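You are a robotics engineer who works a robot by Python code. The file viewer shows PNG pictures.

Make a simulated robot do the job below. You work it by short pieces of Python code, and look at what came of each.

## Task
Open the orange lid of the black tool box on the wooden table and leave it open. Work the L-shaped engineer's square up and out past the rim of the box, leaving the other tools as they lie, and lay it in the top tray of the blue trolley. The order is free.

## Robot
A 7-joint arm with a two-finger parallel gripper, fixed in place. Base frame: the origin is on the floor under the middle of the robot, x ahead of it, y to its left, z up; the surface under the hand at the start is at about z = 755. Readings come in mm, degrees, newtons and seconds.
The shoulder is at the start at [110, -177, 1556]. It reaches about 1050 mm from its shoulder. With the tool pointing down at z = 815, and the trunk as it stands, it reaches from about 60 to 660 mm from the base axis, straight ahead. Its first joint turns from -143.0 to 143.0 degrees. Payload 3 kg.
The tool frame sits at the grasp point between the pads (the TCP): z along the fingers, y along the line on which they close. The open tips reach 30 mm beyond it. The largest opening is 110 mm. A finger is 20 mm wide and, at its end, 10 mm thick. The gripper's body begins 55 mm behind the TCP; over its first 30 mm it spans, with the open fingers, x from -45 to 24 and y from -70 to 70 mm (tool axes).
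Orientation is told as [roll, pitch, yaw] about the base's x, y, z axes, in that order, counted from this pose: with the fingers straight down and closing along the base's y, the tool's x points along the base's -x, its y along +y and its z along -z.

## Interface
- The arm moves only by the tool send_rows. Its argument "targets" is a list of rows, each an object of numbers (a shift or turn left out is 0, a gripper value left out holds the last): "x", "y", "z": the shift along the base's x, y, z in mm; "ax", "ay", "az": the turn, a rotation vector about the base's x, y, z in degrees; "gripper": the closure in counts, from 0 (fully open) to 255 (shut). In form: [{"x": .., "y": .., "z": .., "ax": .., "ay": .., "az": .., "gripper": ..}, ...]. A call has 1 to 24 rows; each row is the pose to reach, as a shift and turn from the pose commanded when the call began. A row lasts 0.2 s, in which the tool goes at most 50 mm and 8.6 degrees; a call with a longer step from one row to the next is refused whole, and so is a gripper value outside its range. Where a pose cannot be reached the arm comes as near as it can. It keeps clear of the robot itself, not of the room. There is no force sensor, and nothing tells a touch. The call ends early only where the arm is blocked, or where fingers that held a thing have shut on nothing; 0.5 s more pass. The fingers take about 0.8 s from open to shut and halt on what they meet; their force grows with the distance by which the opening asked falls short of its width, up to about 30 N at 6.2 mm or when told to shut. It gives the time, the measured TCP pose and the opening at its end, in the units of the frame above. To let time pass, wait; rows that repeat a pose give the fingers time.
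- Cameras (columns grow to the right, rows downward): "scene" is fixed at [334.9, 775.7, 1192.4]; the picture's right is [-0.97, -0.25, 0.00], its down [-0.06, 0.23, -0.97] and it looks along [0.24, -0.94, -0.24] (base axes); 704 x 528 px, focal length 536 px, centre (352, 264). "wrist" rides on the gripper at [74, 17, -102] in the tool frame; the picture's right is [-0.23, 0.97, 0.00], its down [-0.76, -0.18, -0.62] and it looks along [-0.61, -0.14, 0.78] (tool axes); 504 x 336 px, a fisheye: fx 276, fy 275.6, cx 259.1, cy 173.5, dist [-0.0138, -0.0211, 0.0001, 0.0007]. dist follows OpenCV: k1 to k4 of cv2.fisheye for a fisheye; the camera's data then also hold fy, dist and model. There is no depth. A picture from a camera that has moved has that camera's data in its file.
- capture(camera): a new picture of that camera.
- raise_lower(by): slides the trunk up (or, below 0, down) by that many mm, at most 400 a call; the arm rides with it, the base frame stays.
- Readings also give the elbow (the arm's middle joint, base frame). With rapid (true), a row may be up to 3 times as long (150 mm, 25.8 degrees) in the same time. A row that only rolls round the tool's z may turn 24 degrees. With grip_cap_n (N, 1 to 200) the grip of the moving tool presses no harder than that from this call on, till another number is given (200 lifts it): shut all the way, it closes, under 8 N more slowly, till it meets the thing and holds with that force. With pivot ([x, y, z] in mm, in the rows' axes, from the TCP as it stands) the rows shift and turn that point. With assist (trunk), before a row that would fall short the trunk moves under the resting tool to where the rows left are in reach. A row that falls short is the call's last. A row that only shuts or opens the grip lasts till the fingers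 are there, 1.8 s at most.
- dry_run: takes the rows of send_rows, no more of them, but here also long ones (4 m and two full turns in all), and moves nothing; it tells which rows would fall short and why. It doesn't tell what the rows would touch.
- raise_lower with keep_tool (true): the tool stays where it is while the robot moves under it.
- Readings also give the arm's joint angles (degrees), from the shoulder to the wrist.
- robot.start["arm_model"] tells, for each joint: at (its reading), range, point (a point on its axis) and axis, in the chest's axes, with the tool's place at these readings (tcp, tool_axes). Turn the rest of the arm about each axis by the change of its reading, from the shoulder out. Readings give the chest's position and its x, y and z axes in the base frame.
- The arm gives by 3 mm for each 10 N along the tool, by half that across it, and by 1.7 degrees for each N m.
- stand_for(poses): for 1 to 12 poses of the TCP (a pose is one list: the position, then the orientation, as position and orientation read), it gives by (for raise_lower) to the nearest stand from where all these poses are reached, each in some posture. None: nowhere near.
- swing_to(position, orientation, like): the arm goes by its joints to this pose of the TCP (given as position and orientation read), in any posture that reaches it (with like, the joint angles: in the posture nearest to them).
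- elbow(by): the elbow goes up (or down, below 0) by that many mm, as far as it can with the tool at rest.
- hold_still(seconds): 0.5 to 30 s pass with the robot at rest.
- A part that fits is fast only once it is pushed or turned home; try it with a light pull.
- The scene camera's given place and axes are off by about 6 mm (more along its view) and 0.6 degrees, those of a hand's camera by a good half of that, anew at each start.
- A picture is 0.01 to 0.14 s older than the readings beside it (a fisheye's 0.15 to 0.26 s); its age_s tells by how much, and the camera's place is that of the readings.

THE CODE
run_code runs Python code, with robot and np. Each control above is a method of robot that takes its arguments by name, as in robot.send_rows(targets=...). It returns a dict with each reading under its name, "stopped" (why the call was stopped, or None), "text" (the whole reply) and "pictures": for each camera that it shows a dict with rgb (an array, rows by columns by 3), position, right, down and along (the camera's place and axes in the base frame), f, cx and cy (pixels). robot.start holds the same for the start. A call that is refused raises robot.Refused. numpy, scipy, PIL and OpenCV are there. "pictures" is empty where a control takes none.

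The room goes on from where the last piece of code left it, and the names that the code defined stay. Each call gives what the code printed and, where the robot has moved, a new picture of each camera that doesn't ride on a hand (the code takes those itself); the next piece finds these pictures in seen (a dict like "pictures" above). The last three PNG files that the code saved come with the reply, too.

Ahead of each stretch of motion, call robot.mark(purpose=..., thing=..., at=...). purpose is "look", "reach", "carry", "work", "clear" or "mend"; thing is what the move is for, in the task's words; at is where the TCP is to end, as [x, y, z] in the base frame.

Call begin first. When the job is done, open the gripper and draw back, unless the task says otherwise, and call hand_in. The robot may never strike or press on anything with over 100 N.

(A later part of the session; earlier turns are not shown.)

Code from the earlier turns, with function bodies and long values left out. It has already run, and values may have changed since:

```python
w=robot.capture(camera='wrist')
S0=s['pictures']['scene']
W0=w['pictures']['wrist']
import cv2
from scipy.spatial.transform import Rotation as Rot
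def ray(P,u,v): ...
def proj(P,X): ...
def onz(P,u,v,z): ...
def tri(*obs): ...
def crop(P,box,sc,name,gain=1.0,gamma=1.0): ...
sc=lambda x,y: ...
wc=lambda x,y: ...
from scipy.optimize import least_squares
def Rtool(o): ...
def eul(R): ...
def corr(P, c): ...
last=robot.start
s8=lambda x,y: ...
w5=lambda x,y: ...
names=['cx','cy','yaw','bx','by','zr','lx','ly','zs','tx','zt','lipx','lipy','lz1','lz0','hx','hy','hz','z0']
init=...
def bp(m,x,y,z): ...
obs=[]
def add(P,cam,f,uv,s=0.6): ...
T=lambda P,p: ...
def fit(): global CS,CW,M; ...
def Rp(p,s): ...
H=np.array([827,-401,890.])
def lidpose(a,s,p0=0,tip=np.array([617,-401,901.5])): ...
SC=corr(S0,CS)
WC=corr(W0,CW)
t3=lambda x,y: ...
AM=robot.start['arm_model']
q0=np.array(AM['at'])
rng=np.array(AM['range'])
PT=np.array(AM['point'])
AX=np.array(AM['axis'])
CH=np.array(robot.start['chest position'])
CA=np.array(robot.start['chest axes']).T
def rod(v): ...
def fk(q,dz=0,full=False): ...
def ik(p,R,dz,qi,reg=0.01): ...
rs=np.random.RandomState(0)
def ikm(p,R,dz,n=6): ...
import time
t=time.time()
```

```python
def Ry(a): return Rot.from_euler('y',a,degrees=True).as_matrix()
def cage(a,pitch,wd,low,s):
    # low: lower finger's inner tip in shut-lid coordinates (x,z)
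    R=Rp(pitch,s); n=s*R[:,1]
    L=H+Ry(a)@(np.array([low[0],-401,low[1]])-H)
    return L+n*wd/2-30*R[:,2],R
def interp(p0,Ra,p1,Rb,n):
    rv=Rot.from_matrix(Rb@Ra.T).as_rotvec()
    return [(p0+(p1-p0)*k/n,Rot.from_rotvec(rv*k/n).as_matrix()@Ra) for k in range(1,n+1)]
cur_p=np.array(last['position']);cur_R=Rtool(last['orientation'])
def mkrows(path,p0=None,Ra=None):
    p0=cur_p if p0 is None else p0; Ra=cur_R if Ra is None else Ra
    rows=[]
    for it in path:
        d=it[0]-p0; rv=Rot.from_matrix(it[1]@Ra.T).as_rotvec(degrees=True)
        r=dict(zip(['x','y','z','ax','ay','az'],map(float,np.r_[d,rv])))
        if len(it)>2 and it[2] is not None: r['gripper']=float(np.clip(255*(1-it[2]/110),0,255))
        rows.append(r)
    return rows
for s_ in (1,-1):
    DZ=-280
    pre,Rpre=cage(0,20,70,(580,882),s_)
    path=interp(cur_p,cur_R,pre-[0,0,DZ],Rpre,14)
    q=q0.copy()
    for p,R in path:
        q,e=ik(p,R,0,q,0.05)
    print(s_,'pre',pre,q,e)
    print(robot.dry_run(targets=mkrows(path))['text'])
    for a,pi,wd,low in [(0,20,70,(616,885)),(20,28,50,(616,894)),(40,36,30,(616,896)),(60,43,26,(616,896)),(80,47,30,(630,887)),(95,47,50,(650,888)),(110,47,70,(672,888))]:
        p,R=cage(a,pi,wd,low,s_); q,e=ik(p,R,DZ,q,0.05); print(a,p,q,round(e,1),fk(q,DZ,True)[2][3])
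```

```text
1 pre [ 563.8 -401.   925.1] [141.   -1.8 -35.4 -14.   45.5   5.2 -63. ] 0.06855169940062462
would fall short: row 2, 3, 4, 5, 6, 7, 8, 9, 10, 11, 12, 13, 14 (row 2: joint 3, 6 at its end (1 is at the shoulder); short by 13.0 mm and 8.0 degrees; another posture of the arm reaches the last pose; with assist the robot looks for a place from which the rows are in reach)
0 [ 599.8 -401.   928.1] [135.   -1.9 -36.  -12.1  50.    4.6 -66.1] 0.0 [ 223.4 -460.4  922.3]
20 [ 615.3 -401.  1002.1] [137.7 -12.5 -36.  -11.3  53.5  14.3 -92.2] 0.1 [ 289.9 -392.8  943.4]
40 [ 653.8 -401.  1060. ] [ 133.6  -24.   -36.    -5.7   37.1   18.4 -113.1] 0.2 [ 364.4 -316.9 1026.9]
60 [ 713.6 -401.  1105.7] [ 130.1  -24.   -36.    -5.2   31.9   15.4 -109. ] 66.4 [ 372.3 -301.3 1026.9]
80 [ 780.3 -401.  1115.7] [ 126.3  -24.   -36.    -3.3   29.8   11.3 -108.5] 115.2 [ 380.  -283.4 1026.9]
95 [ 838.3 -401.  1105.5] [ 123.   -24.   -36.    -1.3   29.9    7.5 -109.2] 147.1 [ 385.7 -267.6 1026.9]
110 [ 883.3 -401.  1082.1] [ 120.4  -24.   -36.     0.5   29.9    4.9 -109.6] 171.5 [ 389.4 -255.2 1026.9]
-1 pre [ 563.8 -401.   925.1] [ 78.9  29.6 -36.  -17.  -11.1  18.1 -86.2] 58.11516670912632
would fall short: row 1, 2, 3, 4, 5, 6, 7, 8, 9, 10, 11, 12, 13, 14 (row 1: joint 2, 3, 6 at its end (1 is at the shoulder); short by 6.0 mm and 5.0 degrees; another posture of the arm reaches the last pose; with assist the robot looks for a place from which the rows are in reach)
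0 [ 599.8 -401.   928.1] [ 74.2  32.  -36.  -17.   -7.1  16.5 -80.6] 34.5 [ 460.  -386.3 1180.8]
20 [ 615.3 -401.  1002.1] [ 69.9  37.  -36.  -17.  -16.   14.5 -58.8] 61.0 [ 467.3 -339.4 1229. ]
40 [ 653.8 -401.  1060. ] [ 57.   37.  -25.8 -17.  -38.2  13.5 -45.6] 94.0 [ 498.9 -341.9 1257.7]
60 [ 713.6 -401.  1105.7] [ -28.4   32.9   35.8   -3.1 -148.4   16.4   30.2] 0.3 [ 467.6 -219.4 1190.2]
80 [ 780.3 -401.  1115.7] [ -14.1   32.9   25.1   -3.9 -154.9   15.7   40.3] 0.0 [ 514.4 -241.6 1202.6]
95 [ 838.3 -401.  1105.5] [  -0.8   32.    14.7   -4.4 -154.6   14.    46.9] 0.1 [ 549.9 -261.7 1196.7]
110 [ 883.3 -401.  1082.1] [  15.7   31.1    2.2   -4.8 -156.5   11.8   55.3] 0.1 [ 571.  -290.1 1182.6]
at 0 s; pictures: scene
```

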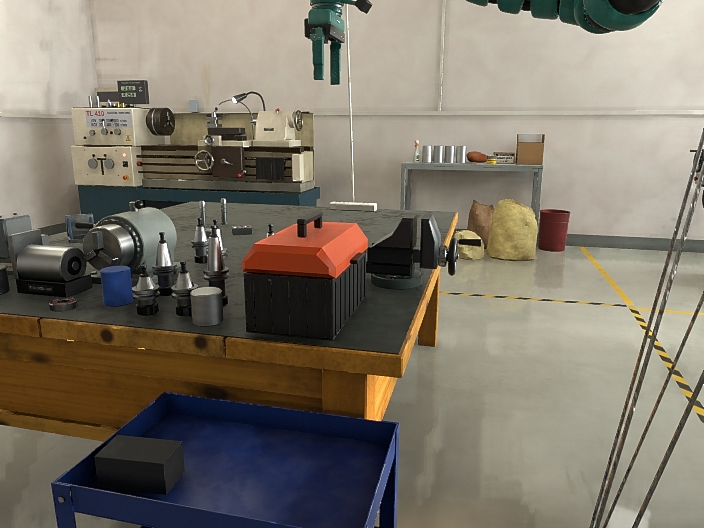

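```python
G=np.linalg.norm(AX,axis=1); mid=rng.mean(1); half=(rng[:,1]-rng[:,0])/2
def margin(q): return np.min(np.minimum(q-rng[:,0],rng[:,1]-q)*G)
def ikc(p,R,dz,qi,reg=0.01,wl=1.0):
    def r(q):
        a,B=fk(q,dz); return np.r_[a-p,200*cv2.Rodrigues(B@R.T)[0].ravel(),reg*(q-qi)*G,wl*((q-mid)/half)**5]
    o=least_squares(r,np.clip(qi,rng[:,0]+.01,rng[:,1]-.01),bounds=(rng[:,0],rng[:,1]),max_nfev=40)
    return o.x,np.linalg.norm(o.fun[:6])
keys=[(0,20,70,(590,890)),(0,20,70,(616,885)),(20,28,50,(616,894)),(40,36,30,(616,896)),(60,43,26,(616,896)),(80,47,30,(630,887)),(95,47,50,(650,888)),(110,47,70,(672,888))]
t=time.time()
for DZ in (-50,-150,-250):
  for s_ in (1,-1):
    found=[]
    for k in range(14):
        p,R=cage(*keys[0],s_); q,e=ikc(p,R,DZ,rs.uniform(rng[:,0],rng[:,1])*.9,0.0005)
        if e>1 or any(np.abs(q-f).max()<10 for f in found): continue
        found.append(q); qs=[q];es=[]
        for kk in keys[1:]:
            p,R=cage(*kk,s_); q,e=ikc(p,R,DZ,q); qs.append(q);es.append(e)
        print(DZ,s_,'err',round(max(es),1),'marg',round(min(map(margin,qs)),1),'step',round(np.abs(np.diff(qs,axis=0)*G).max()),qs[0],qs[-1],fk(qs[0],DZ,True)[2][3])
print(time.time()-t)
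```

```text
-50 1 err 204.9 marg 0.0 step 79 [ -51.   -10.    26.3   -2.8 -150.5  -21.4  -18.6] [-141.   -24.     9.1   -9.7 -164.   -17.    64.2] [ 238.  -285.2 1096.9]
-50 1 err 34.9 marg 0.0 step 33 [ -2.9  15.4  19.3  -8.6 -35.3  22.4 123.6] [ 26.5  26.9 -10.   -7.8 -90.9   0.4 172. ] [ 474.3 -282.9 1158.6]
-50 1 err 34.9 marg 0.0 step 32 [ 22.1  18.9   7.2 -13.2 -37.3  23.6  99.7] [ 26.5  26.9 -10.   -7.8 -90.9   0.4 172. ] [ 497.6 -365.6 1182.7]
-50 1 err 0.0 marg 12.1 step 36 [   7.5   -0.8   12.5   19.2  -90.7    4.6 -157.4] [  24.6   23.7   -5.2   -4.5 -147.2    4.6 -135.2] [ 224.2 -265.2 1000.6]
-50 1 err 73.5 marg 0.0 step 123 [ -5.7  -4.4  30.5  23.7  14.7  -4.4 138.1] [ 26.5  26.9 -10.   -7.8 -90.9   0.4 172. ] [ 210.4 -356.5 1108.1]
-50 1 err 161.4 marg 0.0 step 48 [132.7  -1.3 -20.4  -6.9  53.4  -6.6 -86.2] [ 126.   -24.   -30.5    7.2   20.8   -0.9 -102.8] [ 179.4 -403.3 1038.5]
-50 1 err 34.9 marg 0.0 step 36 [ 70.9  18.1 -20.8 -13.5 -27.9  17.2  72.2] [ 26.5  26.9 -10.   -7.8 -90.9   0.4 172. ] [ 428.  -465.8 1201.2]
-50 1 err 34.9 marg 0.0 step 36 [ 83.3  16.2 -26.4 -12.2 -29.   13.7  67. ] [ 26.5  26.9 -10.   -7.8 -90.9   0.4 172. ] [ 387.2 -480.2 1199.5]
-50 1 err 34.9 marg 0.0 step 32 [-36.    3.2  28.7   0.2  -7.7  14.6 154.1] [ 26.5  26.9 -10.   -7.8 -90.9   0.4 172. ] [ 362.5 -216.1 1105.6]
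-50 1 err 0.1 marg 14.2 step 52 [ 29.5   1.5  21.5  23.9  84.7 -12.7  46. ] [ 22.4  22.9   2.1  10.5  19.9 -23.9  64.6] [ 183.1 -378.5 1050.5]
-50 1 err 0.0 marg 12.0 step 35 [  22.     0.8    4.4   19.5 -108.7    8.4 -158.6] [  24.6   23.7   -5.2   -4.5 -147.2    4.6 -135.2] [ 252.1 -237.8  982.6]
-50 -1 err 0.1 marg 3.5 step 47 [ 125.3    1.5  -34.3   -8.7  -62.6    0.  -126.3] [  27.7   24.4   -7.6   -5.9 -145.2    3.3   43. ] [ 244.  -463.8 1143.7]
-50 -1 err 72.8 marg 0.0 step 97 [ 10.4  -1.5  26.9  13.5 149.8 -13.  165.6] [ 47.2  23.2 -16.9  -6.6 164.    1.   87.3] [ 194.6 -366.5 1080.4]
-50 -1 err 0.0 marg 10.1 step 32 [-33.9   4.2  28.3  -0.4 -10.5  15.3 -27. ] [  25.7   24.1   -6.2   -5.3 -145.4    3.9   43.2] [ 370.9 -216.  1107.1]
-50 -1 err 0.0 marg 10.8 step 52 [-12.6  -5.4  26.   21.5 -26.7  -3.   -7.2] [  24.8   23.9   -5.5   -4.8 -146.3    4.4   44. ] [ 204.7 -326.5 1077.5]
-50 -1 err 161.4 marg 0.0 step 48 [132.7  -1.2 -20.5  -6.8  53.   -6.6  94.3] [126.  -24.  -30.5   7.2  20.9  -0.9  77.1] [ 179.4 -403.7 1038.7]
-50 -1 err 0.0 marg 17.3 step 40 [ -4.7  -2.9  18.7  19.3 -69.1   1.2  17.3] [  24.9   23.9   -5.5   -4.8 -146.3    4.4   44. ] [ 209.3 -289.4 1028.8]
-50 -1 err 80.6 marg 0.0 step 88 [-24.6   8.3  32.  -16.3 153.2 -35.9 133.2] [ 47.2  23.2 -16.9  -6.6 164.    1.   87.3] [ 402.6 -257.1 1158.5]
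-50 -1 err 0.0 marg 5.1 step 38 [-47.7  -3.2  30.8   3.4  14.3  10.2 -24.7] [  25.2   24.    -5.8   -5.1 -145.8    4.2   43.5] [ 316.3 -232.1 1109.6]
-50 -1 err 0.0 marg 17.5 step 38 [  55.2    0.1  -16.2   18.3 -138.2   14.8    0.7] [  24.8   23.9   -5.4   -4.7 -146.5    4.4   44.1] [ 333.4 -194.8 1017.9]
-50 -1 err 152.4 marg 0.0 step 40 [100.2 -10.5 -29.8  25.8   8.4 -33.6 148.9] [ 81.7   1.9 -36.   13.3   2.9 -13.6 172. ] [ 362.6 -226.6 1121.8]
-150 1 err 39.6 marg 0.0 step 35 [ 80.8  22.8 -32.  -16.4 -12.5  17.   73.2] [ 23.6  31.3  -8.2 -10.5 -88.6   1.4 172. ] [ 426.  -462.4 1202.6]
-150 1 err 0.0 marg 10.3 step 27 [ -12.6   -8.6   30.9   21.3  -72.1   -3.6 -130.9] [  12.    26.4    4.1   -3.4 -147.4    9.3 -133.3] [ 181.7 -355.7 1020.6]
-150 1 err 0.0 marg 9.1 step 26 [ 32.2   3.1  25.9  33.7  57.1 -17.9  99.3] [ 12.7  25.6   9.9  11.4  24.9 -28.   65.7] [ 176.9 -415.3  985.2]
-150 1 err 39.6 marg 0.0 step 42 [-23.6  15.4  31.5  -8.9 -40.1  22.4 141.2] [ 23.6  31.3  -8.2 -10.5 -88.6   1.4 172. ] [ 459.7 -234.8 1117.1]
-150 1 err 151.6 marg 0.0 step 32 [136.4   0.2 -29.9  -9.7  25.4  -1.6 -46.3] [ 116.8  -24.   -36.     4.5   32.9    2.5 -113.6] [ 185.  -462.7 1005.9]
-150 1 err 206.4 marg 0.0 step 58 [ -55.8  -20.6   29.7    8.4 -105.   -14.3  -42.8] [-141.   -24.     9.3  -12.7 -164.   -19.3   67.2] [ 206.1 -364.1 1103.3]
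-150 1 err 0.0 marg 16.6 step 26 [  20.     1.2   10.3   23.  -123.3   10.6 -128.6] [  12.    26.4    4.1   -3.4 -147.4    9.3 -133.4] [ 243.  -283.5  897.1]
-150 1 err 0.0 marg 8.1 step 28 [ 47.4   3.5  12.   34.7  58.  -24.7  79.3] [ 12.7  25.6   9.9  11.4  24.9 -28.   65.7] [ 196.5 -373.   912.6]
-150 -1 err 204.0 marg 0.0 step 43 [-75.4 -10.   32.1  -2.3  24.5  11.5  -1. ] [-141.   -24.    13.1    1.5    3.7    0.3   71.6] [ 302.9 -208.2 1035.3]
-150 -1 err 0.0 marg 6.0 step 39 [-16.   18.3  29.3 -11.  -45.   23.3 -49. ] [  13.3   28.1    2.5   -6.6 -141.3    6.9   39.9] [ 477.9 -262.2 1138.4]
-150 -1 err 204.0 marg 0.0 step 40 [-106.4  -15.4   22.7   -4.3   44.2    9.4    6.5] [-141.   -24.    13.1    1.5    3.7    0.3   71.6] [ 275.  -221.1 1020.1]
-150 -1 err 0.0 marg 9.2 step 26 [ 32.    3.1  26.1  33.6  57.  -17.8 -80.5] [  13.1   25.4    9.7   11.7   24.8  -28.2 -113.9] [ 176.7 -415.5  986.3]
-150 -1 err 0.0 marg 18.5 step 27 [  17.8    0.8   12.1   22.9 -120.9    9.7   52.5] [  11.8   26.9    4.    -4.4 -145.5    8.6   44.4] [ 235.1 -289.6  902. ]
-150 -1 err 204.0 marg 0.0 step 110 [ -58.1  -21.    29.     8.5 -102.5  -14.3  135.7] [-141.   -24.    13.1    1.5    3.7    0.2   71.6] [ 206.5 -364.7 1104.2]
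-150 -1 err 0.0 marg 4.3 step 44 [-14.5 -10.1  33.8  23.  -52.3  -5.9  35.9] [  11.8   27.     4.    -4.5 -145.4    8.6   44.3] [ 184.2 -365.9 1047.9]
-150 -1 err 206.4 marg 0.0 step 40 [ -97.2  -14.4   17.   -15.4 -142.5  -25.2 -154. ] [-141.   -24.     9.3  -12.7 -164.   -19.3 -112.7] [ 227.9 -261.6  986.4]
-150 -1 err 0.0 marg 16.0 step 27 [ -2.9  -4.8  25.6  21.1 -94.2   0.9  56.1] [  11.8   27.     4.    -4.4 -145.4    8.6   44.3] [ 187.2 -337.2  973. ]
-250 1 err 0.0 marg 8.9 step 29 [   9.6   -0.7   27.9   24.3 -115.1    7.4  -99.6] [  13.4   29.7    3.8   -3.7 -155.1   11.9 -126.2] [ 208.7 -372.8  889.2]
-250 1 err 0.0 marg 8.9 step 29 [  22.4    4.5   14.    26.3 -131.2   16.3 -107.2] [  13.4   29.7    3.8   -3.7 -155.1   11.9 -126.2] [ 281.  -338.7  826. ]
-250 -1 err 0.0 marg 9.4 step 29 [  32.6    6.6    2.3   27.2 -142.5   21.7   63.9] [  13.1   29.9    3.9   -4.1 -154.6   11.6   53. ] [ 340.7 -306.8  813.3]
-250 -1 err 163.7 marg 0.0 step 31 [141.   -2.7 -33.  -13.2  44.9   4.4 112.3] [119.7 -24.  -36.    1.4  30.7   4.5  69.3] [ 196.1 -456.2  927.1]
-250 -1 err 221.3 marg 0.0 step 19 [-106.2  -16.5   24.1   -7.7   26.9   13.1   28.3] [-92.5 -24.   36.    2.8  -4.4   1.   70.4] [ 284.8 -224.8  937.2]
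-250 -1 err 0.1 marg 9.5 step 33 [   6.6   -2.4   31.1   23.8 -110.6    5.1   81.8] [  13.1   29.9    3.9   -4.2 -154.5   11.6   52.9] [ 195.8 -379.4  911.8]
-250 -1 err 0.0 marg 9.4 step 29 [  18.3    3.2   18.6   25.7 -126.4   13.7   75.6] [  13.1   29.9    3.9   -4.1 -154.6   11.6   53. ] [ 255.7 -350.5  840.4]
-250 -1 err 38.7 marg 0.0 step 48 [-11.6  29.5  34.8 -16.5 -67.7  20.1 -66.2] [  13.    30.2    4.    -4.7 -153.8   11.1   52. ] [ 456.7 -314.5 1184.8]
9.612162828445435
at 0 s; pictures: none, as the robot has not moved
```

```python
keys=[(0,30,110,(585,890)),(0,30,110,(616,882)),(20,34,100,(616,892)),(40,38,50,(616,896)),(60,43,26,(616,896)),(80,47,30,(630,887)),(95,50,50,(650,888)),(110,52,70,(672,888))]
for s_ in (1,-1):
    path=[cage(*k,s_) for k in keys]
    for via in (None,np.array([620,-390,1120.])):
        pp=list(path)
        if via is not None: pp=[(via,interp(cur_p,cur_R,*path[0],3)[0][1])]+pp
        r=robot.dry_run(targets=mkrows(pp)); print(s_,via,r['text'])
        q=q0.copy();pa,Ra=cur_p,cur_R
        for p,R in pp:
            em=0
            for pi,Ri in interp(pa,Ra,p,R,10):
                q,e=ikc(pi,Ri,0,q,0.08);em=max(em,e)
            pa,Ra=p,R
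            print('   ',p,q,round(em,1),round(margin(q),1))
print(r.keys())
```

```text
1 None would fall short: row 1, 2, 3, 4, 5, 6 (row 1: joint 3, 6 at its end (1 is at the shoulder); short by 357.0 mm and 99.0 degrees; another posture of the arm reaches the last pose; with assist the robot looks for a place from which the rows are in reach)
    [ 586.5 -401.   952.6] [122.9   1.5 -26.6  -3.8  14.   -5.4 -29.3] 12.6 18.1
    [ 617.5 -401.   944.6] [114.9   2.  -26.3  -1.4  18.6  -6.7 -28. ] 0.0 19.3
    [ 632.5 -401.  1022.3] [106.5   9.4 -31.1  -6.4  36.6  -1.  -21. ] 0.0 9.7
    [ 661.  -401.  1068.4] [ 98.3  15.  -33.   -7.8  57.2   0.2 -21.6] 0.0 5.9
    [ 713.6 -401.  1105.7] [ 83.8  22.5 -30.6  -9.1  80.8  -1.1 -21.5] 0.0 10.8
    [ 780.3 -401.  1115.7] [ 60.9  26.9 -18.6 -11.1  96.4  -3.9 -28.4] 0.0 23.7
    [ 840.3 -401.  1105.6] [ 54.2  23.4 -20.1  -9.1 164.   -0.1 -94. ] 1.6 0.0
    [ 887.2 -401.  1081.5] [ 39.8  22.4 -12.   -6.8 164.    0.5 -93.4] 28.5 0.0
1 [ 620. -390. 1120.] would fall short: row 1, 2, 3, 4, 5, 6, 7 (row 1: joint 3, 6 at its end (1 is at the shoulder); short by 184.0 mm and 31.0 degrees; another posture of the arm reaches the last pose; with assist the robot looks for a place from which the rows are in reach)
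    [ 620. -390. 1120.] [ 80.7  33.2 -34.8  -7.8  31.1 -16.5  -0.6] 8.0 2.3
    [ 586.5 -401.   952.6] [123.3   1.4 -27.   -3.7  10.   -5.5 -25.5] 0.2 17.7
    [ 617.5 -401.   944.6] [115.6   1.7 -26.8  -1.2  14.7  -6.9 -24.8] 0.0 18.4
    [ 632.5 -401.  1022.3] [105.8   9.9 -31.4  -6.4  34.2  -1.1 -16.7] 0.0 9.2
    [ 661.  -401.  1068.4] [ 97.5  15.7 -33.1  -7.8  55.   -0.  -17.2] 0.0 5.8
    [ 713.6 -401.  1105.7] [ 82.7  23.2 -30.2  -9.1  77.6  -1.5 -16.6] 0.0 11.5
    [ 780.3 -401.  1115.7] [ 59.2  27.2 -17.4 -11.   91.7  -4.3 -23.4] 0.1 24.0
    [ 840.3 -401.  1105.6] [ 54.2  23.4 -20.1  -9.1 164.   -0.1 -94. ] 1.7 0.0
    [ 887.2 -401.  1081.5] [ 39.8  22.4 -12.   -6.8 164.    0.5 -93.4] 28.5 0.0
-1 None would fall short: row 1, 2, 3, 4, 5, 6, 7, 8 (row 1: joint 2, 3, 6 at its end (1 is at the shoulder); short by 364.0 mm and 101.0 degrees; another posture of the arm reaches the last pose; with assist the robot looks for a place from which the rows are in reach)
    [ 586.5 -401.   952.6] [  68.8   18.4  -20.6  -12.2  -24.4   12.4 -106.8] 41.5 19.3
    [ 617.5 -401.   944.6] [  66.2   18.3  -20.3  -10.3  -25.8   10.5 -103. ] 0.0 26.9
    [ 632.5 -401.  1022.3] [  67.    23.4  -25.3  -13.1  -12.9    9.3 -101.3] 0.0 15.8
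    [ 661.  -401.  1068.4] [ 64.8  27.3 -27.8 -13.1 -10.    6.1 -91.6] 0.0 15.6
    [ 713.6 -401.  1105.7] [ 58.2  30.  -28.1 -11.6 -23.8   1.3 -67.6] 0.1 15.9
    [ 780.3 -401.  1115.7] [ 42.7  29.3 -20.7 -11.3 -64.6  -0.1 -27.4] 0.1 22.8
    [ 840.3 -401.  1105.6] [  29.5   26.6  -10.8   -9.9 -113.7    0.9   14.9] 0.1 28.2
    [ 887.2 -401.  1081.5] [  30.4   22.2   -8.4   -5.  -161.8    2.9   56.3] 19.0 2.2
-1 [ 620. -390. 1120.] would fall short: row 1, 2, 3, 4, 5, 6, 7, 8, 9 (row 1: joint 2, 3, 6 at its end (1 is at the shoulder); short by 190.0 mm and 33.0 degrees; another posture of the arm reaches the last pose; with assist the robot looks for a place from which the rows are in reach)
    [ 620. -390. 1120.] [ 52.1  34.9 -26.8 -14.8  -0.4  -7.1 -24.6] 26.0 6.3
    [ 586.5 -401.   952.6] [  65.4   18.8  -18.9  -12.5  -24.9   13.3 -104.9] 32.6 17.9
    [ 617.5 -401.   944.6] [  63.2   18.6  -18.8  -10.6  -26.1   11.2 -101.3] 0.0 25.6
    [ 632.5 -401.  1022.3] [ 64.1  23.7 -23.6 -13.5 -14.   10.1 -99.7] 0.0 14.0
    [ 661.  -401.  1068.4] [ 62.8  27.4 -26.7 -13.5 -11.    6.7 -90.6] 0.0 14.1
    [ 713.6 -401.  1105.7] [ 57.1  30.1 -27.3 -11.9 -24.1   1.6 -67.6] 0.1 17.3
    [ 780.3 -401.  1115.7] [ 42.5  29.3 -20.6 -11.3 -64.5  -0.  -27.5] 0.1 22.7
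    [ 840.3 -401.  1105.6] [  29.5   26.6  -10.8   -9.9 -113.7    0.9   14.9] 0.1 28.2
    [ 887.2 -401.  1081.5] [  30.3   22.2   -8.4   -5.  -161.7    2.9   56.2] 19.0 2.3
dict_keys(['stopped', 'text', 'would fall short', 'pictures'])
at 0 s; pictures: scene
```

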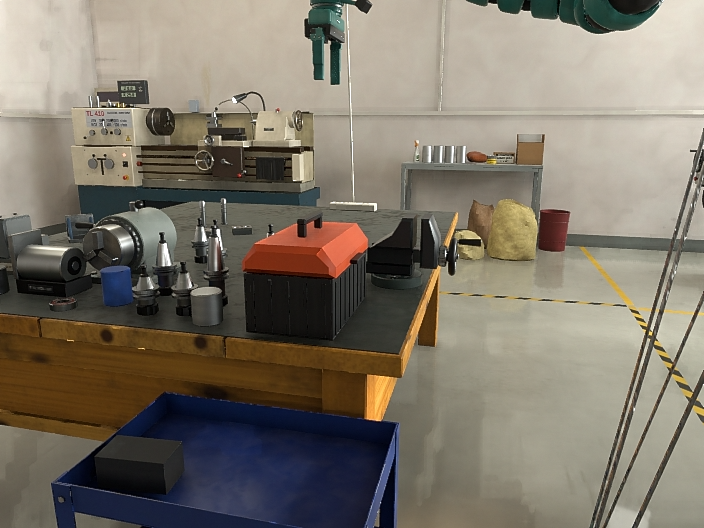

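```python
def follow(q,path,dz,wl,reg=0.08,n=4):
    pa,Ra=fk(q,dz);em=0;qs=[q]
    for p,R in path:
        for pi,Ri in interp(pa,Ra,p,R,n):
            q,e=ikc(pi,Ri,dz,q,reg,wl);em=max(em,e);qs.append(q)
        pa,Ra=p,R
    return np.array(qs),em
t=time.time()
for s_ in (1,-1):
    path=[cage(*k,s_) for k in keys[1:]]
    pre=cage(0,30,110,(565,895),s_)
    found=[]
    for k in range(50):
        q,e=ikc(*pre,0,rs.uniform(rng[:,0],rng[:,1])*.9,0.003)
        if e>1 or any(np.abs(q-f).max()<12 for f in found): continue
        found.append(q)
        qs,em=follow(q,path,0,0.0); qs2,em2=follow(q,path,0,1.0)
        if min(em,em2)>2: continue
        sw=np.array([fk(q0+(q-q0)*u)[0] for u in np.linspace(0,1,6)])
        print(s_,q,'err',round(em),round(em2),'marg',round(min(map(margin,qs))),round(min(map(margin,qs2))),'minJ6',round(np.abs(qs[:,5]).min(),1),'elb',fk(q,0,True)[2][3]);print('     end',qs[-1],'swing',sw[1:-1].round().tolist())
print(time.time()-t)
```

```text
32.398388147354126
at 0 s; pictures: none, as the robot has not moved
```

```python
keys=[(0,30,110,(585,890)),(0,30,110,(616,882)),(20,34,100,(616,892)),(40,38,50,(616,896)),(60,42,26,(616,896)),(80,45,30,(630,887)),(95,45,50,(650,888)),(108,45,70,(672,888))]
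t=time.time()
for DZ in (0,-120):
  for s_ in (1,-1):
    path=[cage(*k,s_) for k in keys[1:]]
    pre=cage(0,30,110,(565,895),s_)
    found=[]
    for k in range(40):
        q,e=ikc(*pre,DZ,rs.uniform(rng[:,0],rng[:,1])*.9,0.003)
        if e>1 or any(np.abs(q-f).max()<12 for f in found): continue
        found.append(q)
        qs,em=follow(q,path,DZ,0.0,n=3); qs2,em2=follow(q,path,DZ,1.0,n=3)
        if min(em,em2)>2: continue
        sw=np.array([fk(q0+(q-q0)*u,DZ)[0] for u in np.linspace(0,1,6)])
        print(DZ,s_,q,'err',round(em),round(em2),'marg',round(min(map(margin,qs))),round(min(map(margin,qs2))),'minJ6',round(np.abs(qs[:,5]).min(),1),'elb',fk(q,DZ,True)[2][3]);print('     end',qs[-1],'swing',sw[1:-1].round().tolist())
print(time.time()-t)
```

```text
0 1 [ 53.4   0.7   2.1  29.3  48.8 -25.6  45.6] err 1 1 marg 6 7 minJ6 21.5 elb [ 215.3 -290.6 1030.2]
     end [ 30.6  21.1  -4.   10.5  15.1 -21.5  63.8] swing [[753.0, -382.0, 1329.0], [788.0, -445.0, 1279.0], [762.0, -491.0, 1167.0], [680.0, -479.0, 1041.0]]
0 1 [ 38.1   1.6  14.3  28.1  58.  -20.   62.1] err 1 1 marg 22 23 minJ6 19.3 elb [ 189.4 -349.8 1063.6]
     end [ 27.9  21.3  -1.8  10.2  17.9 -21.2  62.7] swing [[771.0, -385.0, 1336.0], [813.0, -456.0, 1276.0], [780.0, -502.0, 1148.0], [685.0, -484.0, 1026.0]]
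0 1 [  8.4  -0.8  30.3  15.2 125.4 -11.6  15.6] err 2 2 marg 0 0 minJ6 11.6 elb [ 209.8 -381.6 1157.3]
     end [ 26.   21.7  -0.1   9.3  20.3 -20.6  61.2] swing [[780.0, -311.0, 1323.0], [838.0, -326.0, 1248.0], [803.0, -357.0, 1093.0], [682.0, -384.0, 972.0]]
0 1 [ 65.9  -1.3  -8.8  29.3  37.6 -29.5  26.7] err 1 1 marg 3 3 minJ6 21.3 elb [ 261.1 -236.3 1038.2]
     end [ 32.9  21.1  -5.8  10.4  13.1 -21.3  64.3] swing [[737.0, -377.0, 1316.0], [767.0, -430.0, 1270.0], [745.0, -474.0, 1171.0], [673.0, -468.0, 1049.0]]
0 -1 [  48.5    1.2    6.2   29.    52.1  -23.9 -128.4] err 1 1 marg 10 12 minJ6 21.5 elb [ 203.3 -311.6 1036.8]
     end [  29.7   21.1   -3.2   10.5   16.1  -21.5 -116.5] swing [[759.0, -383.0, 1332.0], [796.0, -450.0, 1280.0], [768.0, -497.0, 1163.0], [682.0, -482.0, 1037.0]]
0 -1 [ 107.8    9.3  -32.6   -8.4  -29.8    2.2 -134.5] err 1 1 marg 1 1 minJ6 0.1 elb [ 292.2 -489.6 1219.9]
     end [  32.2   22.8   -5.     6.9   16.3  -18.4 -118.7] swing [[672.0, -453.0, 1209.0], [639.0, -510.0, 1095.0], [596.0, -513.0, 1001.0], [569.0, -469.0, 949.0]]
0 -1 [  87.7   15.6  -27.9  -11.2  -24.     8.8 -118.8] err 1 1 marg 2 0 minJ6 0.2 elb [ 371.1 -486.9 1250.1]
     end [  34.7   22.3   -7.     7.7   13.3  -19.  -116.8] swing [[697.0, -436.0, 1223.0], [685.0, -492.0, 1121.0], [649.0, -506.0, 1031.0], [606.0, -471.0, 971.0]]
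0 -1 [  29.5    1.5   20.2   26.8   62.9  -16.8 -112.3] err 1 1 marg 21 21 minJ6 16.8 elb [ 188.4 -371.7 1093.1]
     end [  26.9   21.4   -0.9    9.9   19.1  -21.  -117.9] swing [[780.0, -383.0, 1336.0], [826.0, -454.0, 1266.0], [788.0, -498.0, 1129.0], [685.0, -480.0, 1012.0]]
0 -1 [  15.4    0.6   28.7   21.7   85.7  -11.6 -123.2] err 1 1 marg 0 0 minJ6 11.6 elb [ 204.2 -390.2 1147.6]
     end [  25.9   21.7   -0.1    9.3   20.4  -20.6 -118.8] swing [[790.0, -360.0, 1329.0], [843.0, -411.0, 1243.0], [800.0, -447.0, 1091.0], [683.0, -444.0, 981.0]]
-120 1 [   0.3   -3.6   26.4   20.8 -107.2    5.3 -111.1] err 0 0 marg 5 8 minJ6 5.3 elb [ 195.7 -346.  1007.2]
     end [  12.4   23.4    4.2    0.4 -148.3   10.8 -130.2] swing [[805.0, -507.0, 1152.0], [765.0, -651.0, 999.0], [633.0, -693.0, 938.0], [593.0, -596.0, 983.0]]
-120 1 [ 48.2   4.5  10.8  35.9  56.  -30.2  84.2] err 0 0 marg 0 3 minJ6 28.8 elb [ 214.8 -382.   944.4]
     end [ 21.2  22.2   3.8  16.5  21.7 -30.2  71.6] swing [[756.0, -399.0, 1245.0], [778.0, -484.0, 1222.0], [737.0, -538.0, 1136.0], [660.0, -511.0, 1036.0]]
-120 1 [ 31.8   4.4  27.9  34.3  61.3 -21.8 104. ] err 0 0 marg 11 11 minJ6 21.7 elb [ 186.1 -431.6 1035.5]
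     end [ 15.5  22.8   8.6  14.9  26.5 -29.   69.5] swing [[777.0, -421.0, 1251.0], [798.0, -532.0, 1210.0], [741.0, -588.0, 1112.0], [658.0, -541.0, 1027.0]]
-120 1 [  29.9    3.2    3.6   23.8 -140.6   17.6 -126.4] err 0 0 marg 4 8 minJ6 12.1 elb [ 286.9 -274.7  921.4]
     end [  22.6   22.1   -2.4    2.9 -160.4   12.1 -120.5] swing [[814.0, -535.0, 1222.0], [788.0, -703.0, 1213.0], [696.0, -711.0, 1190.0], [655.0, -566.0, 1118.0]]
-120 1 [ -15.7  -10.4   34.4   19.6  -79.5   -1.8 -113.1] err 0 0 marg 0 0 minJ6 0.3 elb [ 187.6 -366.4 1083.4]
     end [  11.9   23.5    4.5    0.2 -147.6   10.6 -130.9] swing [[800.0, -457.0, 1102.0], [735.0, -545.0, 860.0], [542.0, -615.0, 771.0], [507.0, -607.0, 894.0]]
-120 -1 [  14.1    0.6   16.9   22.5 -124.1   11.5   64.2] err 0 0 marg 12 13 minJ6 10.8 elb [ 228.6 -317.2  952.5]
     end [  15.2   22.8    2.5    1.5 -152.1   11.4   53.3] swing [[810.0, -529.0, 1191.0], [781.0, -695.0, 1114.0], [677.0, -718.0, 1074.0], [636.0, -582.0, 1057.0]]
-120 -1 [ 32.1   4.4  27.6  34.4  61.3 -22.  -76.3] err 0 0 marg 10 10 minJ6 21.8 elb [ 186.2 -431.3 1033.6]
     end [  15.6   22.8    8.6   14.9   26.5  -29.  -110.5] swing [[777.0, -421.0, 1251.0], [798.0, -531.0, 1211.0], [741.0, -587.0, 1113.0], [658.0, -541.0, 1027.0]]
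-120 -1 [  54.5    3.5    2.4   36.1   50.   -33.6 -108.2] err 0 0 marg 0 0 minJ6 30.2 elb [ 241.9 -337.5  921.7]
     end [  21.2   22.2    3.8   16.5   21.7  -30.2 -108.4] swing [[747.0, -387.0, 1236.0], [769.0, -458.0, 1215.0], [734.0, -509.0, 1133.0], [660.0, -492.0, 1033.0]]
-120 -1 [-18.5  19.4  30.8 -11.7 -54.3  20.6 -46.7] err 0 0 marg 5 6 minJ6 5.1 elb [ 479.7 -253.8 1188.2]
     end [  13.2   28.     1.7   -7.6 -128.2    5.1   27.5] swing [[792.0, -443.0, 1155.0], [817.0, -508.0, 1053.0], [764.0, -516.0, 958.0], [673.0, -473.0, 920.0]]
-120 -1 [   0.8   -3.5   26.1   20.9 -107.9    5.6   68.8] err 0 0 marg 5 8 minJ6 5.6 elb [ 196.5 -345.  1004.8]
     end [  12.4   23.4    4.2    0.4 -148.4   10.8   49.9] swing [[805.0, -508.0, 1153.0], [766.0, -653.0, 1003.0], [635.0, -694.0, 943.0], [595.0, -595.0, 986.0]]
37.214937686920166
at 0 s; pictures: none, as the robot has not moved
```

```python
def hand_pts(wd):
    P=[]
    for sg in (-1,1):
        for z in np.linspace(-55,30,10):
            th=10 if z>0 else 16
            for x in (-10,10):
                for y in (wd/2,wd/2+th): P.append([x,sg*y,z])
    for x in (-45,24):
        for y in np.linspace(-72,72,7):
            for z in (-55,-85,-110): P.append([x,y,z])
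    for dx in (-20,25):
        for dy in (-20,20):
            for dz in (-25,12): P.append([74+dx,17+dy,-102+dz])
    return np.array(P)
def dbox(P,lo,hi): return np.linalg.norm(np.maximum(0,np.maximum(np.array(lo)-P,P-np.array(hi))),axis=1).min()
def clear(p,R,wd=110):
    P=p+hand_pts(wd)@R.T
    return min(dbox(P,[620,-560,755],[830,-242,956]),dbox(P,[714,-465,950],[735,-337,997]),dbox(P,[602,-440,897],[621,-362,906]),dbox(P,[400,-900,755],[700,-620,980]))
for s_ in (1,-1):
  qpre=np.array([38.1,1.6,14.3,28.1,58,-20,62.1 if s_==1 else -117.9])
  pre=cage(0,30,110,(570,890),s_)
  for via,pi in [([560,-401,1030],35),([580,-401,1070],40),([600,-401,1100],45),([560,-401,1060],45),([580,-401,1060],30)]:
    via=np.array(via,float)
    qs,em=follow(qpre,[pre,(via,Rp(pi,s_))],0,1.0,0.03); q=qs[-1]
    sw=[fk(q0+(q-q0)*u) for u in np.linspace(0,1,30)]
    dl=(via-cur_p)/np.linalg.norm(via-cur_p)
    dev=max(np.linalg.norm(np.cross(p-cur_p,dl)) for p,R in sw)
    print(s_,via,pi,q,round(em,1),round(margin(q)),'clear',round(min(clear(*a) for a in sw)),'dev',round(dev),'len',round(sum(np.linalg.norm(sw[i+1][0]-sw[i][0]) for i in range(29))))
```

```text
1 [ 560. -401. 1030.] 35 [ 36.9   3.5  20.   33.4  57.4 -25.2  89.1] 0.0 14 clear 38 dev 212 len 678
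1 [ 580. -401. 1070.] 40 [ 33.    6.6  23.5  34.1  62.6 -28.4 100.4] 0.0 12 clear 69 dev 202 len 640
1 [ 600. -401. 1100.] 45 [ 28.9   9.3  25.7  33.3  68.4 -30.9 104.7] 0.0 15 clear 89 dev 187 len 595
1 [ 560. -401. 1060.] 45 [ 32.9   6.5  25.3  34.3  66.  -29.3 102.1] 0.0 11 clear 76 dev 203 len 656
1 [ 580. -401. 1060.] 30 [ 37.3   4.4  19.1  33.9  57.2 -25.   91. ] 0.0 12 clear 51 dev 211 len 656
-1 [ 560. -401. 1030.] 35 [ 36.2   3.5  20.7  33.3  57.7 -24.9 -90.2] 0.0 15 clear 37 dev 214 len 681
-1 [ 580. -401. 1070.] 40 [ 32.4   6.5  24.   34.   63.  -28.1 -79.3] 0.0 12 clear 69 dev 204 len 642
-1 [ 600. -401. 1100.] 45 [ 28.5   9.3  26.1  33.2  68.7 -30.7 -75.1] 0.0 15 clear 89 dev 188 len 596
-1 [ 560. -401. 1060.] 45 [ 32.5   6.5  25.8  34.2  66.2 -29.1 -77.6] 0.0 11 clear 75 dev 205 len 658
-1 [ 580. -401. 1060.] 30 [ 36.6   4.4  19.8  33.8  57.4 -24.6 -88.3] 0.0 13 clear 51 dev 213 len 660
at 0 s; pictures: none, as the robot has not moved
```

```python
def upd(r):
    global last,cur_p,cur_R
    last=r; cur_p=np.array(r['position']);cur_R=Rtool(r['orientation']); print(r['text']); return r
def wcap():
    P=robot.capture(camera='wrist')['pictures']['wrist']; P['tcp']=np.array(last['position']);P['R']=Rtool(last['orientation']); return P
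def scap(): return robot.capture(camera='scene')['pictures']['scene']
s_=1
robot.mark(purpose='reach',thing='orange lid',at=[617,-401,945])
upd(robot.swing_to(position=[600,-401,1100],orientation=eul(Rp(45,1)).tolist(),like=[28.9,9.3,25.7,33.3,68.4,-30.9,104.7]))
W1=wcap(); crop(W1,(0,0,504,336),2,'w.png',gamma=.7)
print(robot.dry_run(targets=mkrows([cage(0,30,110,(575,905),1)]+[cage(*k,1) for k in keys]))['text'])
```

```text
time_s: 7.5
position: [600.5, -400.4, 1100.3]
orientation: [45.0, 0.1, -89.9]
gripper_width: 110.1
joint angles: [28.4, 5.0, 29.7, 31.4, 68.3, -25.0, 96.1]
elbow: [228.1, -418.9, 1195.9]
trunk travel left (down, up): [-863.0, 27.0]
chest position: [0.5, -3.1, 1470.8]
chest axes: [[1.0, 0.0, -0.001], [0.0, 1.0, 0.0023], [0.001, -0.0023, 1.0]]
every row is in reach
at 7 s; pictures: scene, w.png
```

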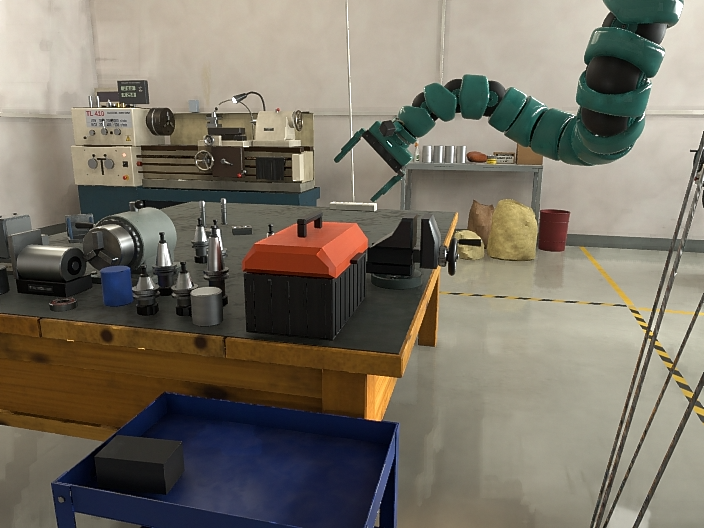

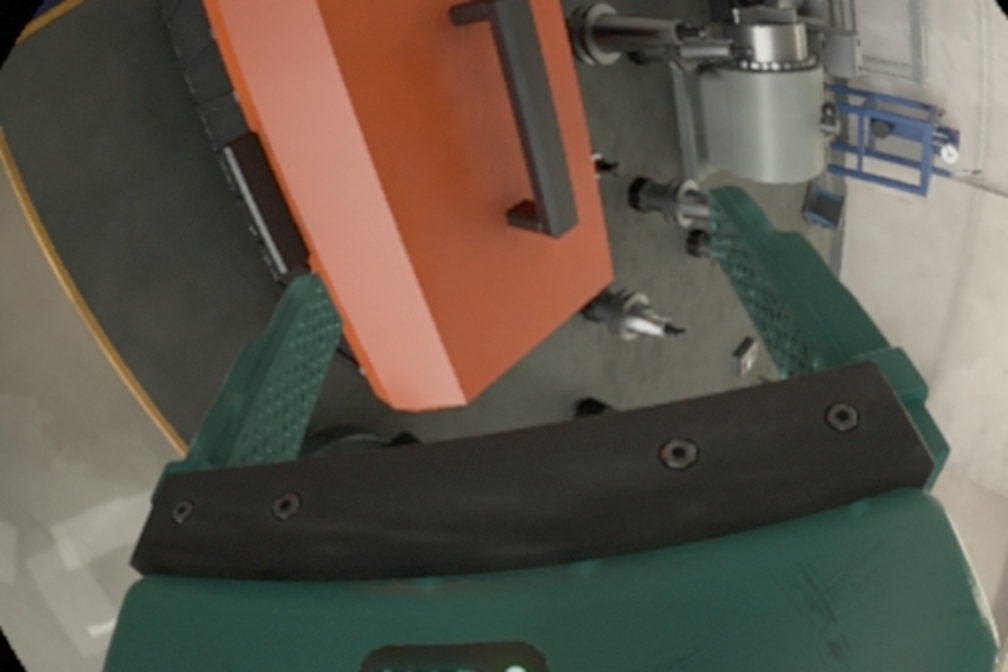

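```python
from PIL import ImageDraw
def lid_edges(m,a=0,Hh=None):
    Hh=H if Hh is None else Hh
    E=[]
    prof=[(-m['lx'],m['zr']+2),(-m['lx'],m['zs']),(-m['tx'],m['zt']),(m['tx'],m['zt']),(m['lx'],m['zs']),(m['lx'],m['zr']+2)]
    def prism(prof,hy):
        for i,(x,z) in enumerate(prof):
            x2,z2=prof[(i+1)%len(prof)]
            E.append((bp(m,x,-hy,z),bp(m,x,hy,z)))
            for y in (-hy,hy): E.append((bp(m,x,y,z),bp(m,x2,y,z2)))
    prism(prof,m['ly'])
    prism([(-m['lipx'],m['lz0']),(-m['lipx'],m['lz1']),(-m['lx'],m['lz1']),(-m['lx'],m['lz0'])],m['lipy'])
    prism([(-m['hx'],m['hz']),(m['hx'],m['hz'])],m['hy'])
    return [tuple(Hh+Ry(a)@(p-Hh) for p in e) for e in E]
def fing_edges(tcp,R,wd):
    E=[]
    for sg in (-1,1):
        c=[[10,sg*wd/2,-40],[10,sg*wd/2,30],[-10,sg*wd/2,30],[-10,sg*wd/2,-40]]
        for i in range(3): E.append((tcp+R@c[i],tcp+R@c[i+1]))
    return E
def over(P,c,E,box,sc,name,gamma=.7,gain=1):
    im=crop(P,box,sc,name,gain,gamma); d=ImageDraw.Draw(im); Q=corr(P,c)
    for a,b in E:
        uv=(proj(Q,np.linspace(a,b,12))+.5-np.array(box[:2]))*sc
        d.line([tuple(x) for x in uv],fill=(0,255,255),width=1)
    im.save(name)
S1=scap()
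E=lid_edges(M)+fing_edges(cur_p,cur_R,110)
over(W1,CW,E,(80,0,380,220),4,'w.png')
over(S1,CS,E,(230,110,430,290),6,'s.png')
```

```text
at 7 s; pictures: w.png, s.png
```

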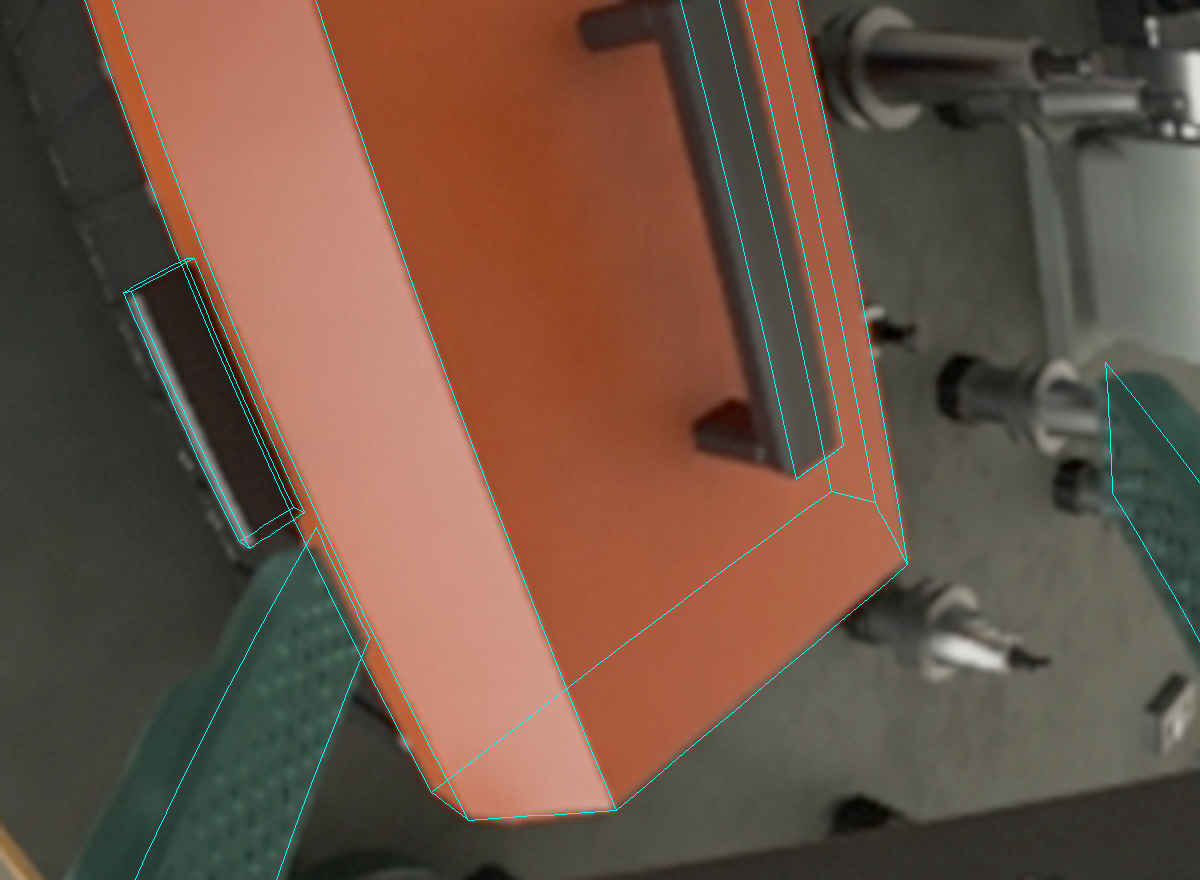

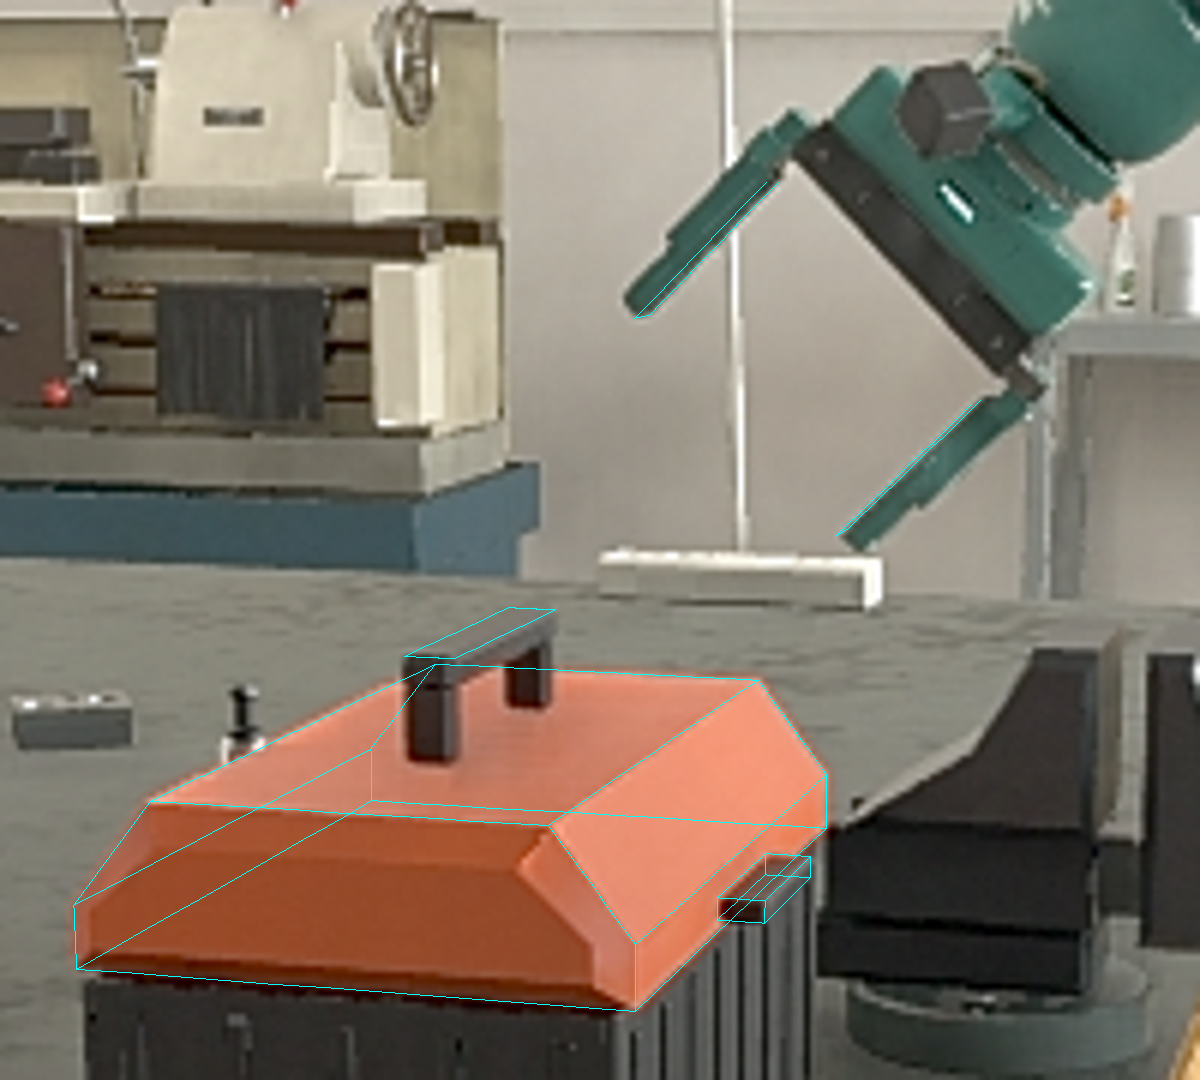

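```python
path=[cage(0,p_,110,l_,1)+(110,) for p_,l_ in [(44,(583,1028)),(41,(583,1000)),(37.5,(583,965)),(34,(583,930)),(31,(585,903)),(30,(593,888)),(30,(605,883)),(30,(614,882)),(30,(617,884))]]
robot.mark(purpose='reach',thing='orange lid',at=path[-1][0].tolist())
def lowz(th): return 897-15*np.tan(np.radians(max(th,0)))
path2=[]
for a,wd in [(1,110),(3,105),(6,95),(10,82),(15,68),(20,55),(25,45),(30,37),(35,30),(38.5,28),(40,28)]:
    pi=30+15*a/75; path2.append(cage(a,pi,wd,(617,lowz(pi-a)),1)+(wd,))
print(robot.dry_run(targets=mkrows(path+path2))['text'])
upd(robot.send_rows(targets=mkrows(path)))
W2=wcap(); S2=scap()
E=lid_edges(M)+fing_edges(cur_p,cur_R,110)
over(W2,CW,E,(0,0,504,336),2,'w.png')
over(S2,CS,E,(280,170,440,320),6,'s.png')
```

```text
every row is in reach
time_s: 9.6
position: [617.2, -401.5, 946.4]
orientation: [60.1, 0.2, -90.0]
gripper_width: 110.1
joint angles: [10.5, -0.5, 23.8, 22.7, 64.4, -10.2, 70.4]
elbow: [202.0, -368.0, 1079.9]
joints allow a turn about the tool's z of: [180.0, -270.0]
trunk travel left (down, up): [-863.0, 27.0]
chest position: [0.3, -2.9, 1470.8]
chest axes: [[1.0, 0.0001, -0.0009], [-0.0001, 1.0, 0.0021], [0.0009, -0.0021, 1.0]]
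at 10 s; pictures: scene, w.png, s.png
```

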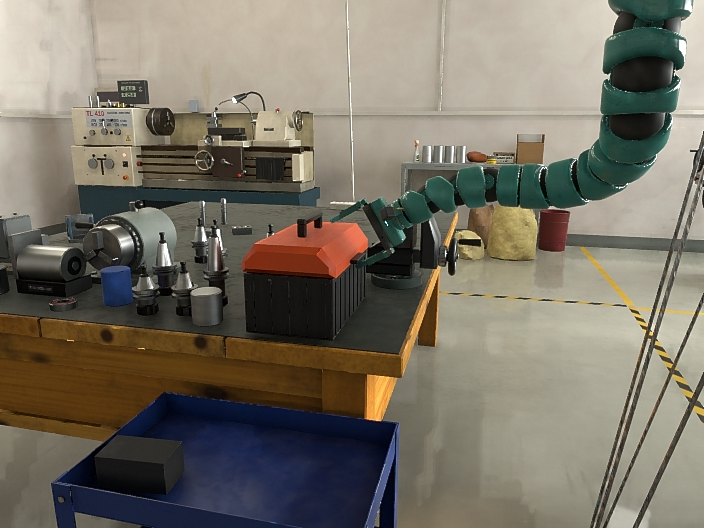

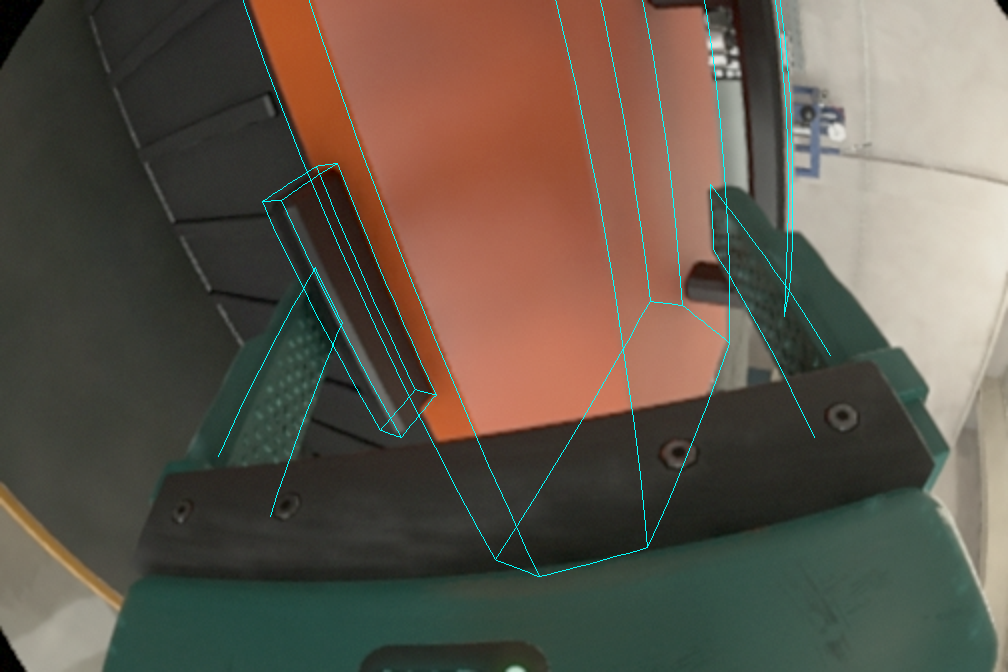

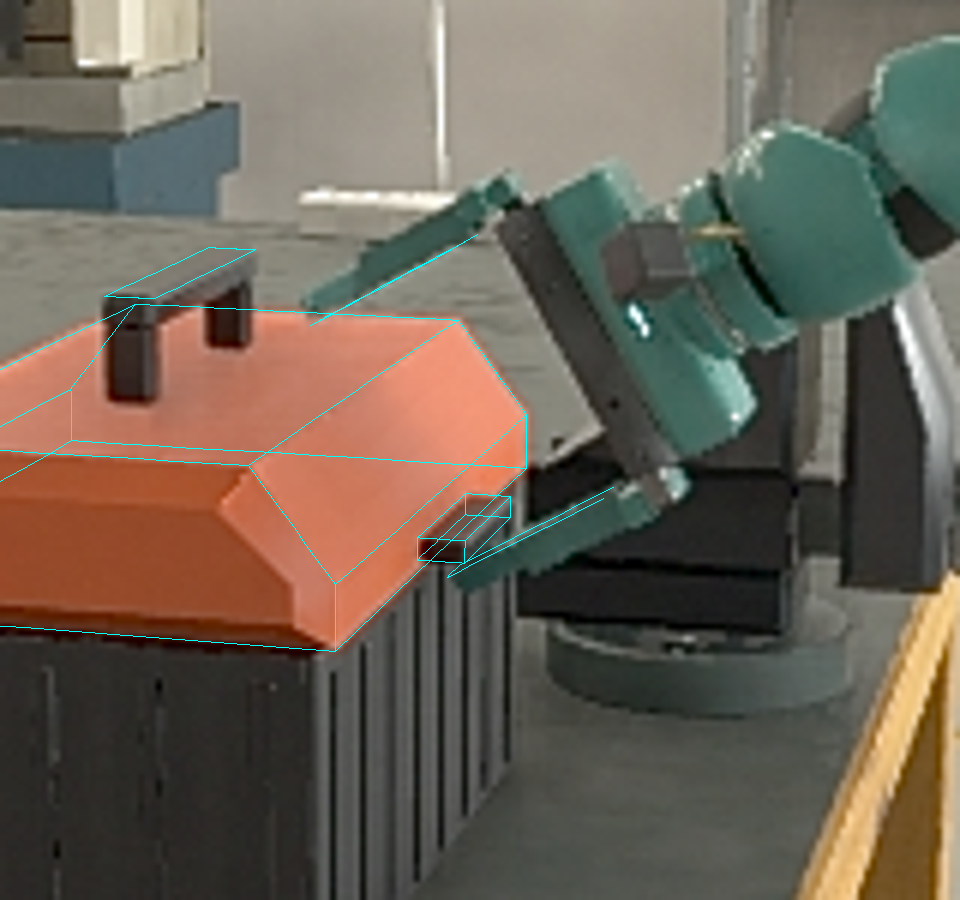

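```python
cur_p,cur_R=path[-1][0],path[-1][1]
def go(path,**kw):
    global cur_p,cur_R
    r=upd(robot.send_rows(targets=mkrows(path),**kw))
    print('miss',cur_p-path[-1][0])
    if r['stopped'] is None and np.linalg.norm(cur_p-path[-1][0])<4: cur_p,cur_R=np.array(path[-1][0],float),path[-1][1]
    return r
robot.mark(purpose='work',thing='orange lid',at=path2[-1][0].tolist())
go(path2)
W3=wcap(); S3=scap()
E=lid_edges(M,40)+fing_edges(cur_p,cur_R,last['gripper_width'])
over(W3,CW,E,(0,0,504,336),2,'w.png')
over(S3,CS,E,(220,150,420,320),6,'s.png')
```

```text
time_s: 12.4
position: [656.1, -400.4, 1059.9]
orientation: [52.0, -0.1, -90.0]
gripper_width: 27.1
joint angles: [17.4, 4.1, 25.7, 27.2, 57.6, -20.4, 88.4]
elbow: [257.9, -391.4, 1146.9]
joints allow a turn about the tool's z of: [150.0, -260.0]
trunk travel left (down, up): [-863.0, 27.0]
chest position: [0.6, -3.0, 1471.0]
chest axes: [[1.0, 0.0, -0.0011], [0.0, 1.0, 0.0022], [0.0011, -0.0022, 1.0]]
miss [0.5 0.6 0.1]
at 12 s; pictures: scene, w.png, s.png
```

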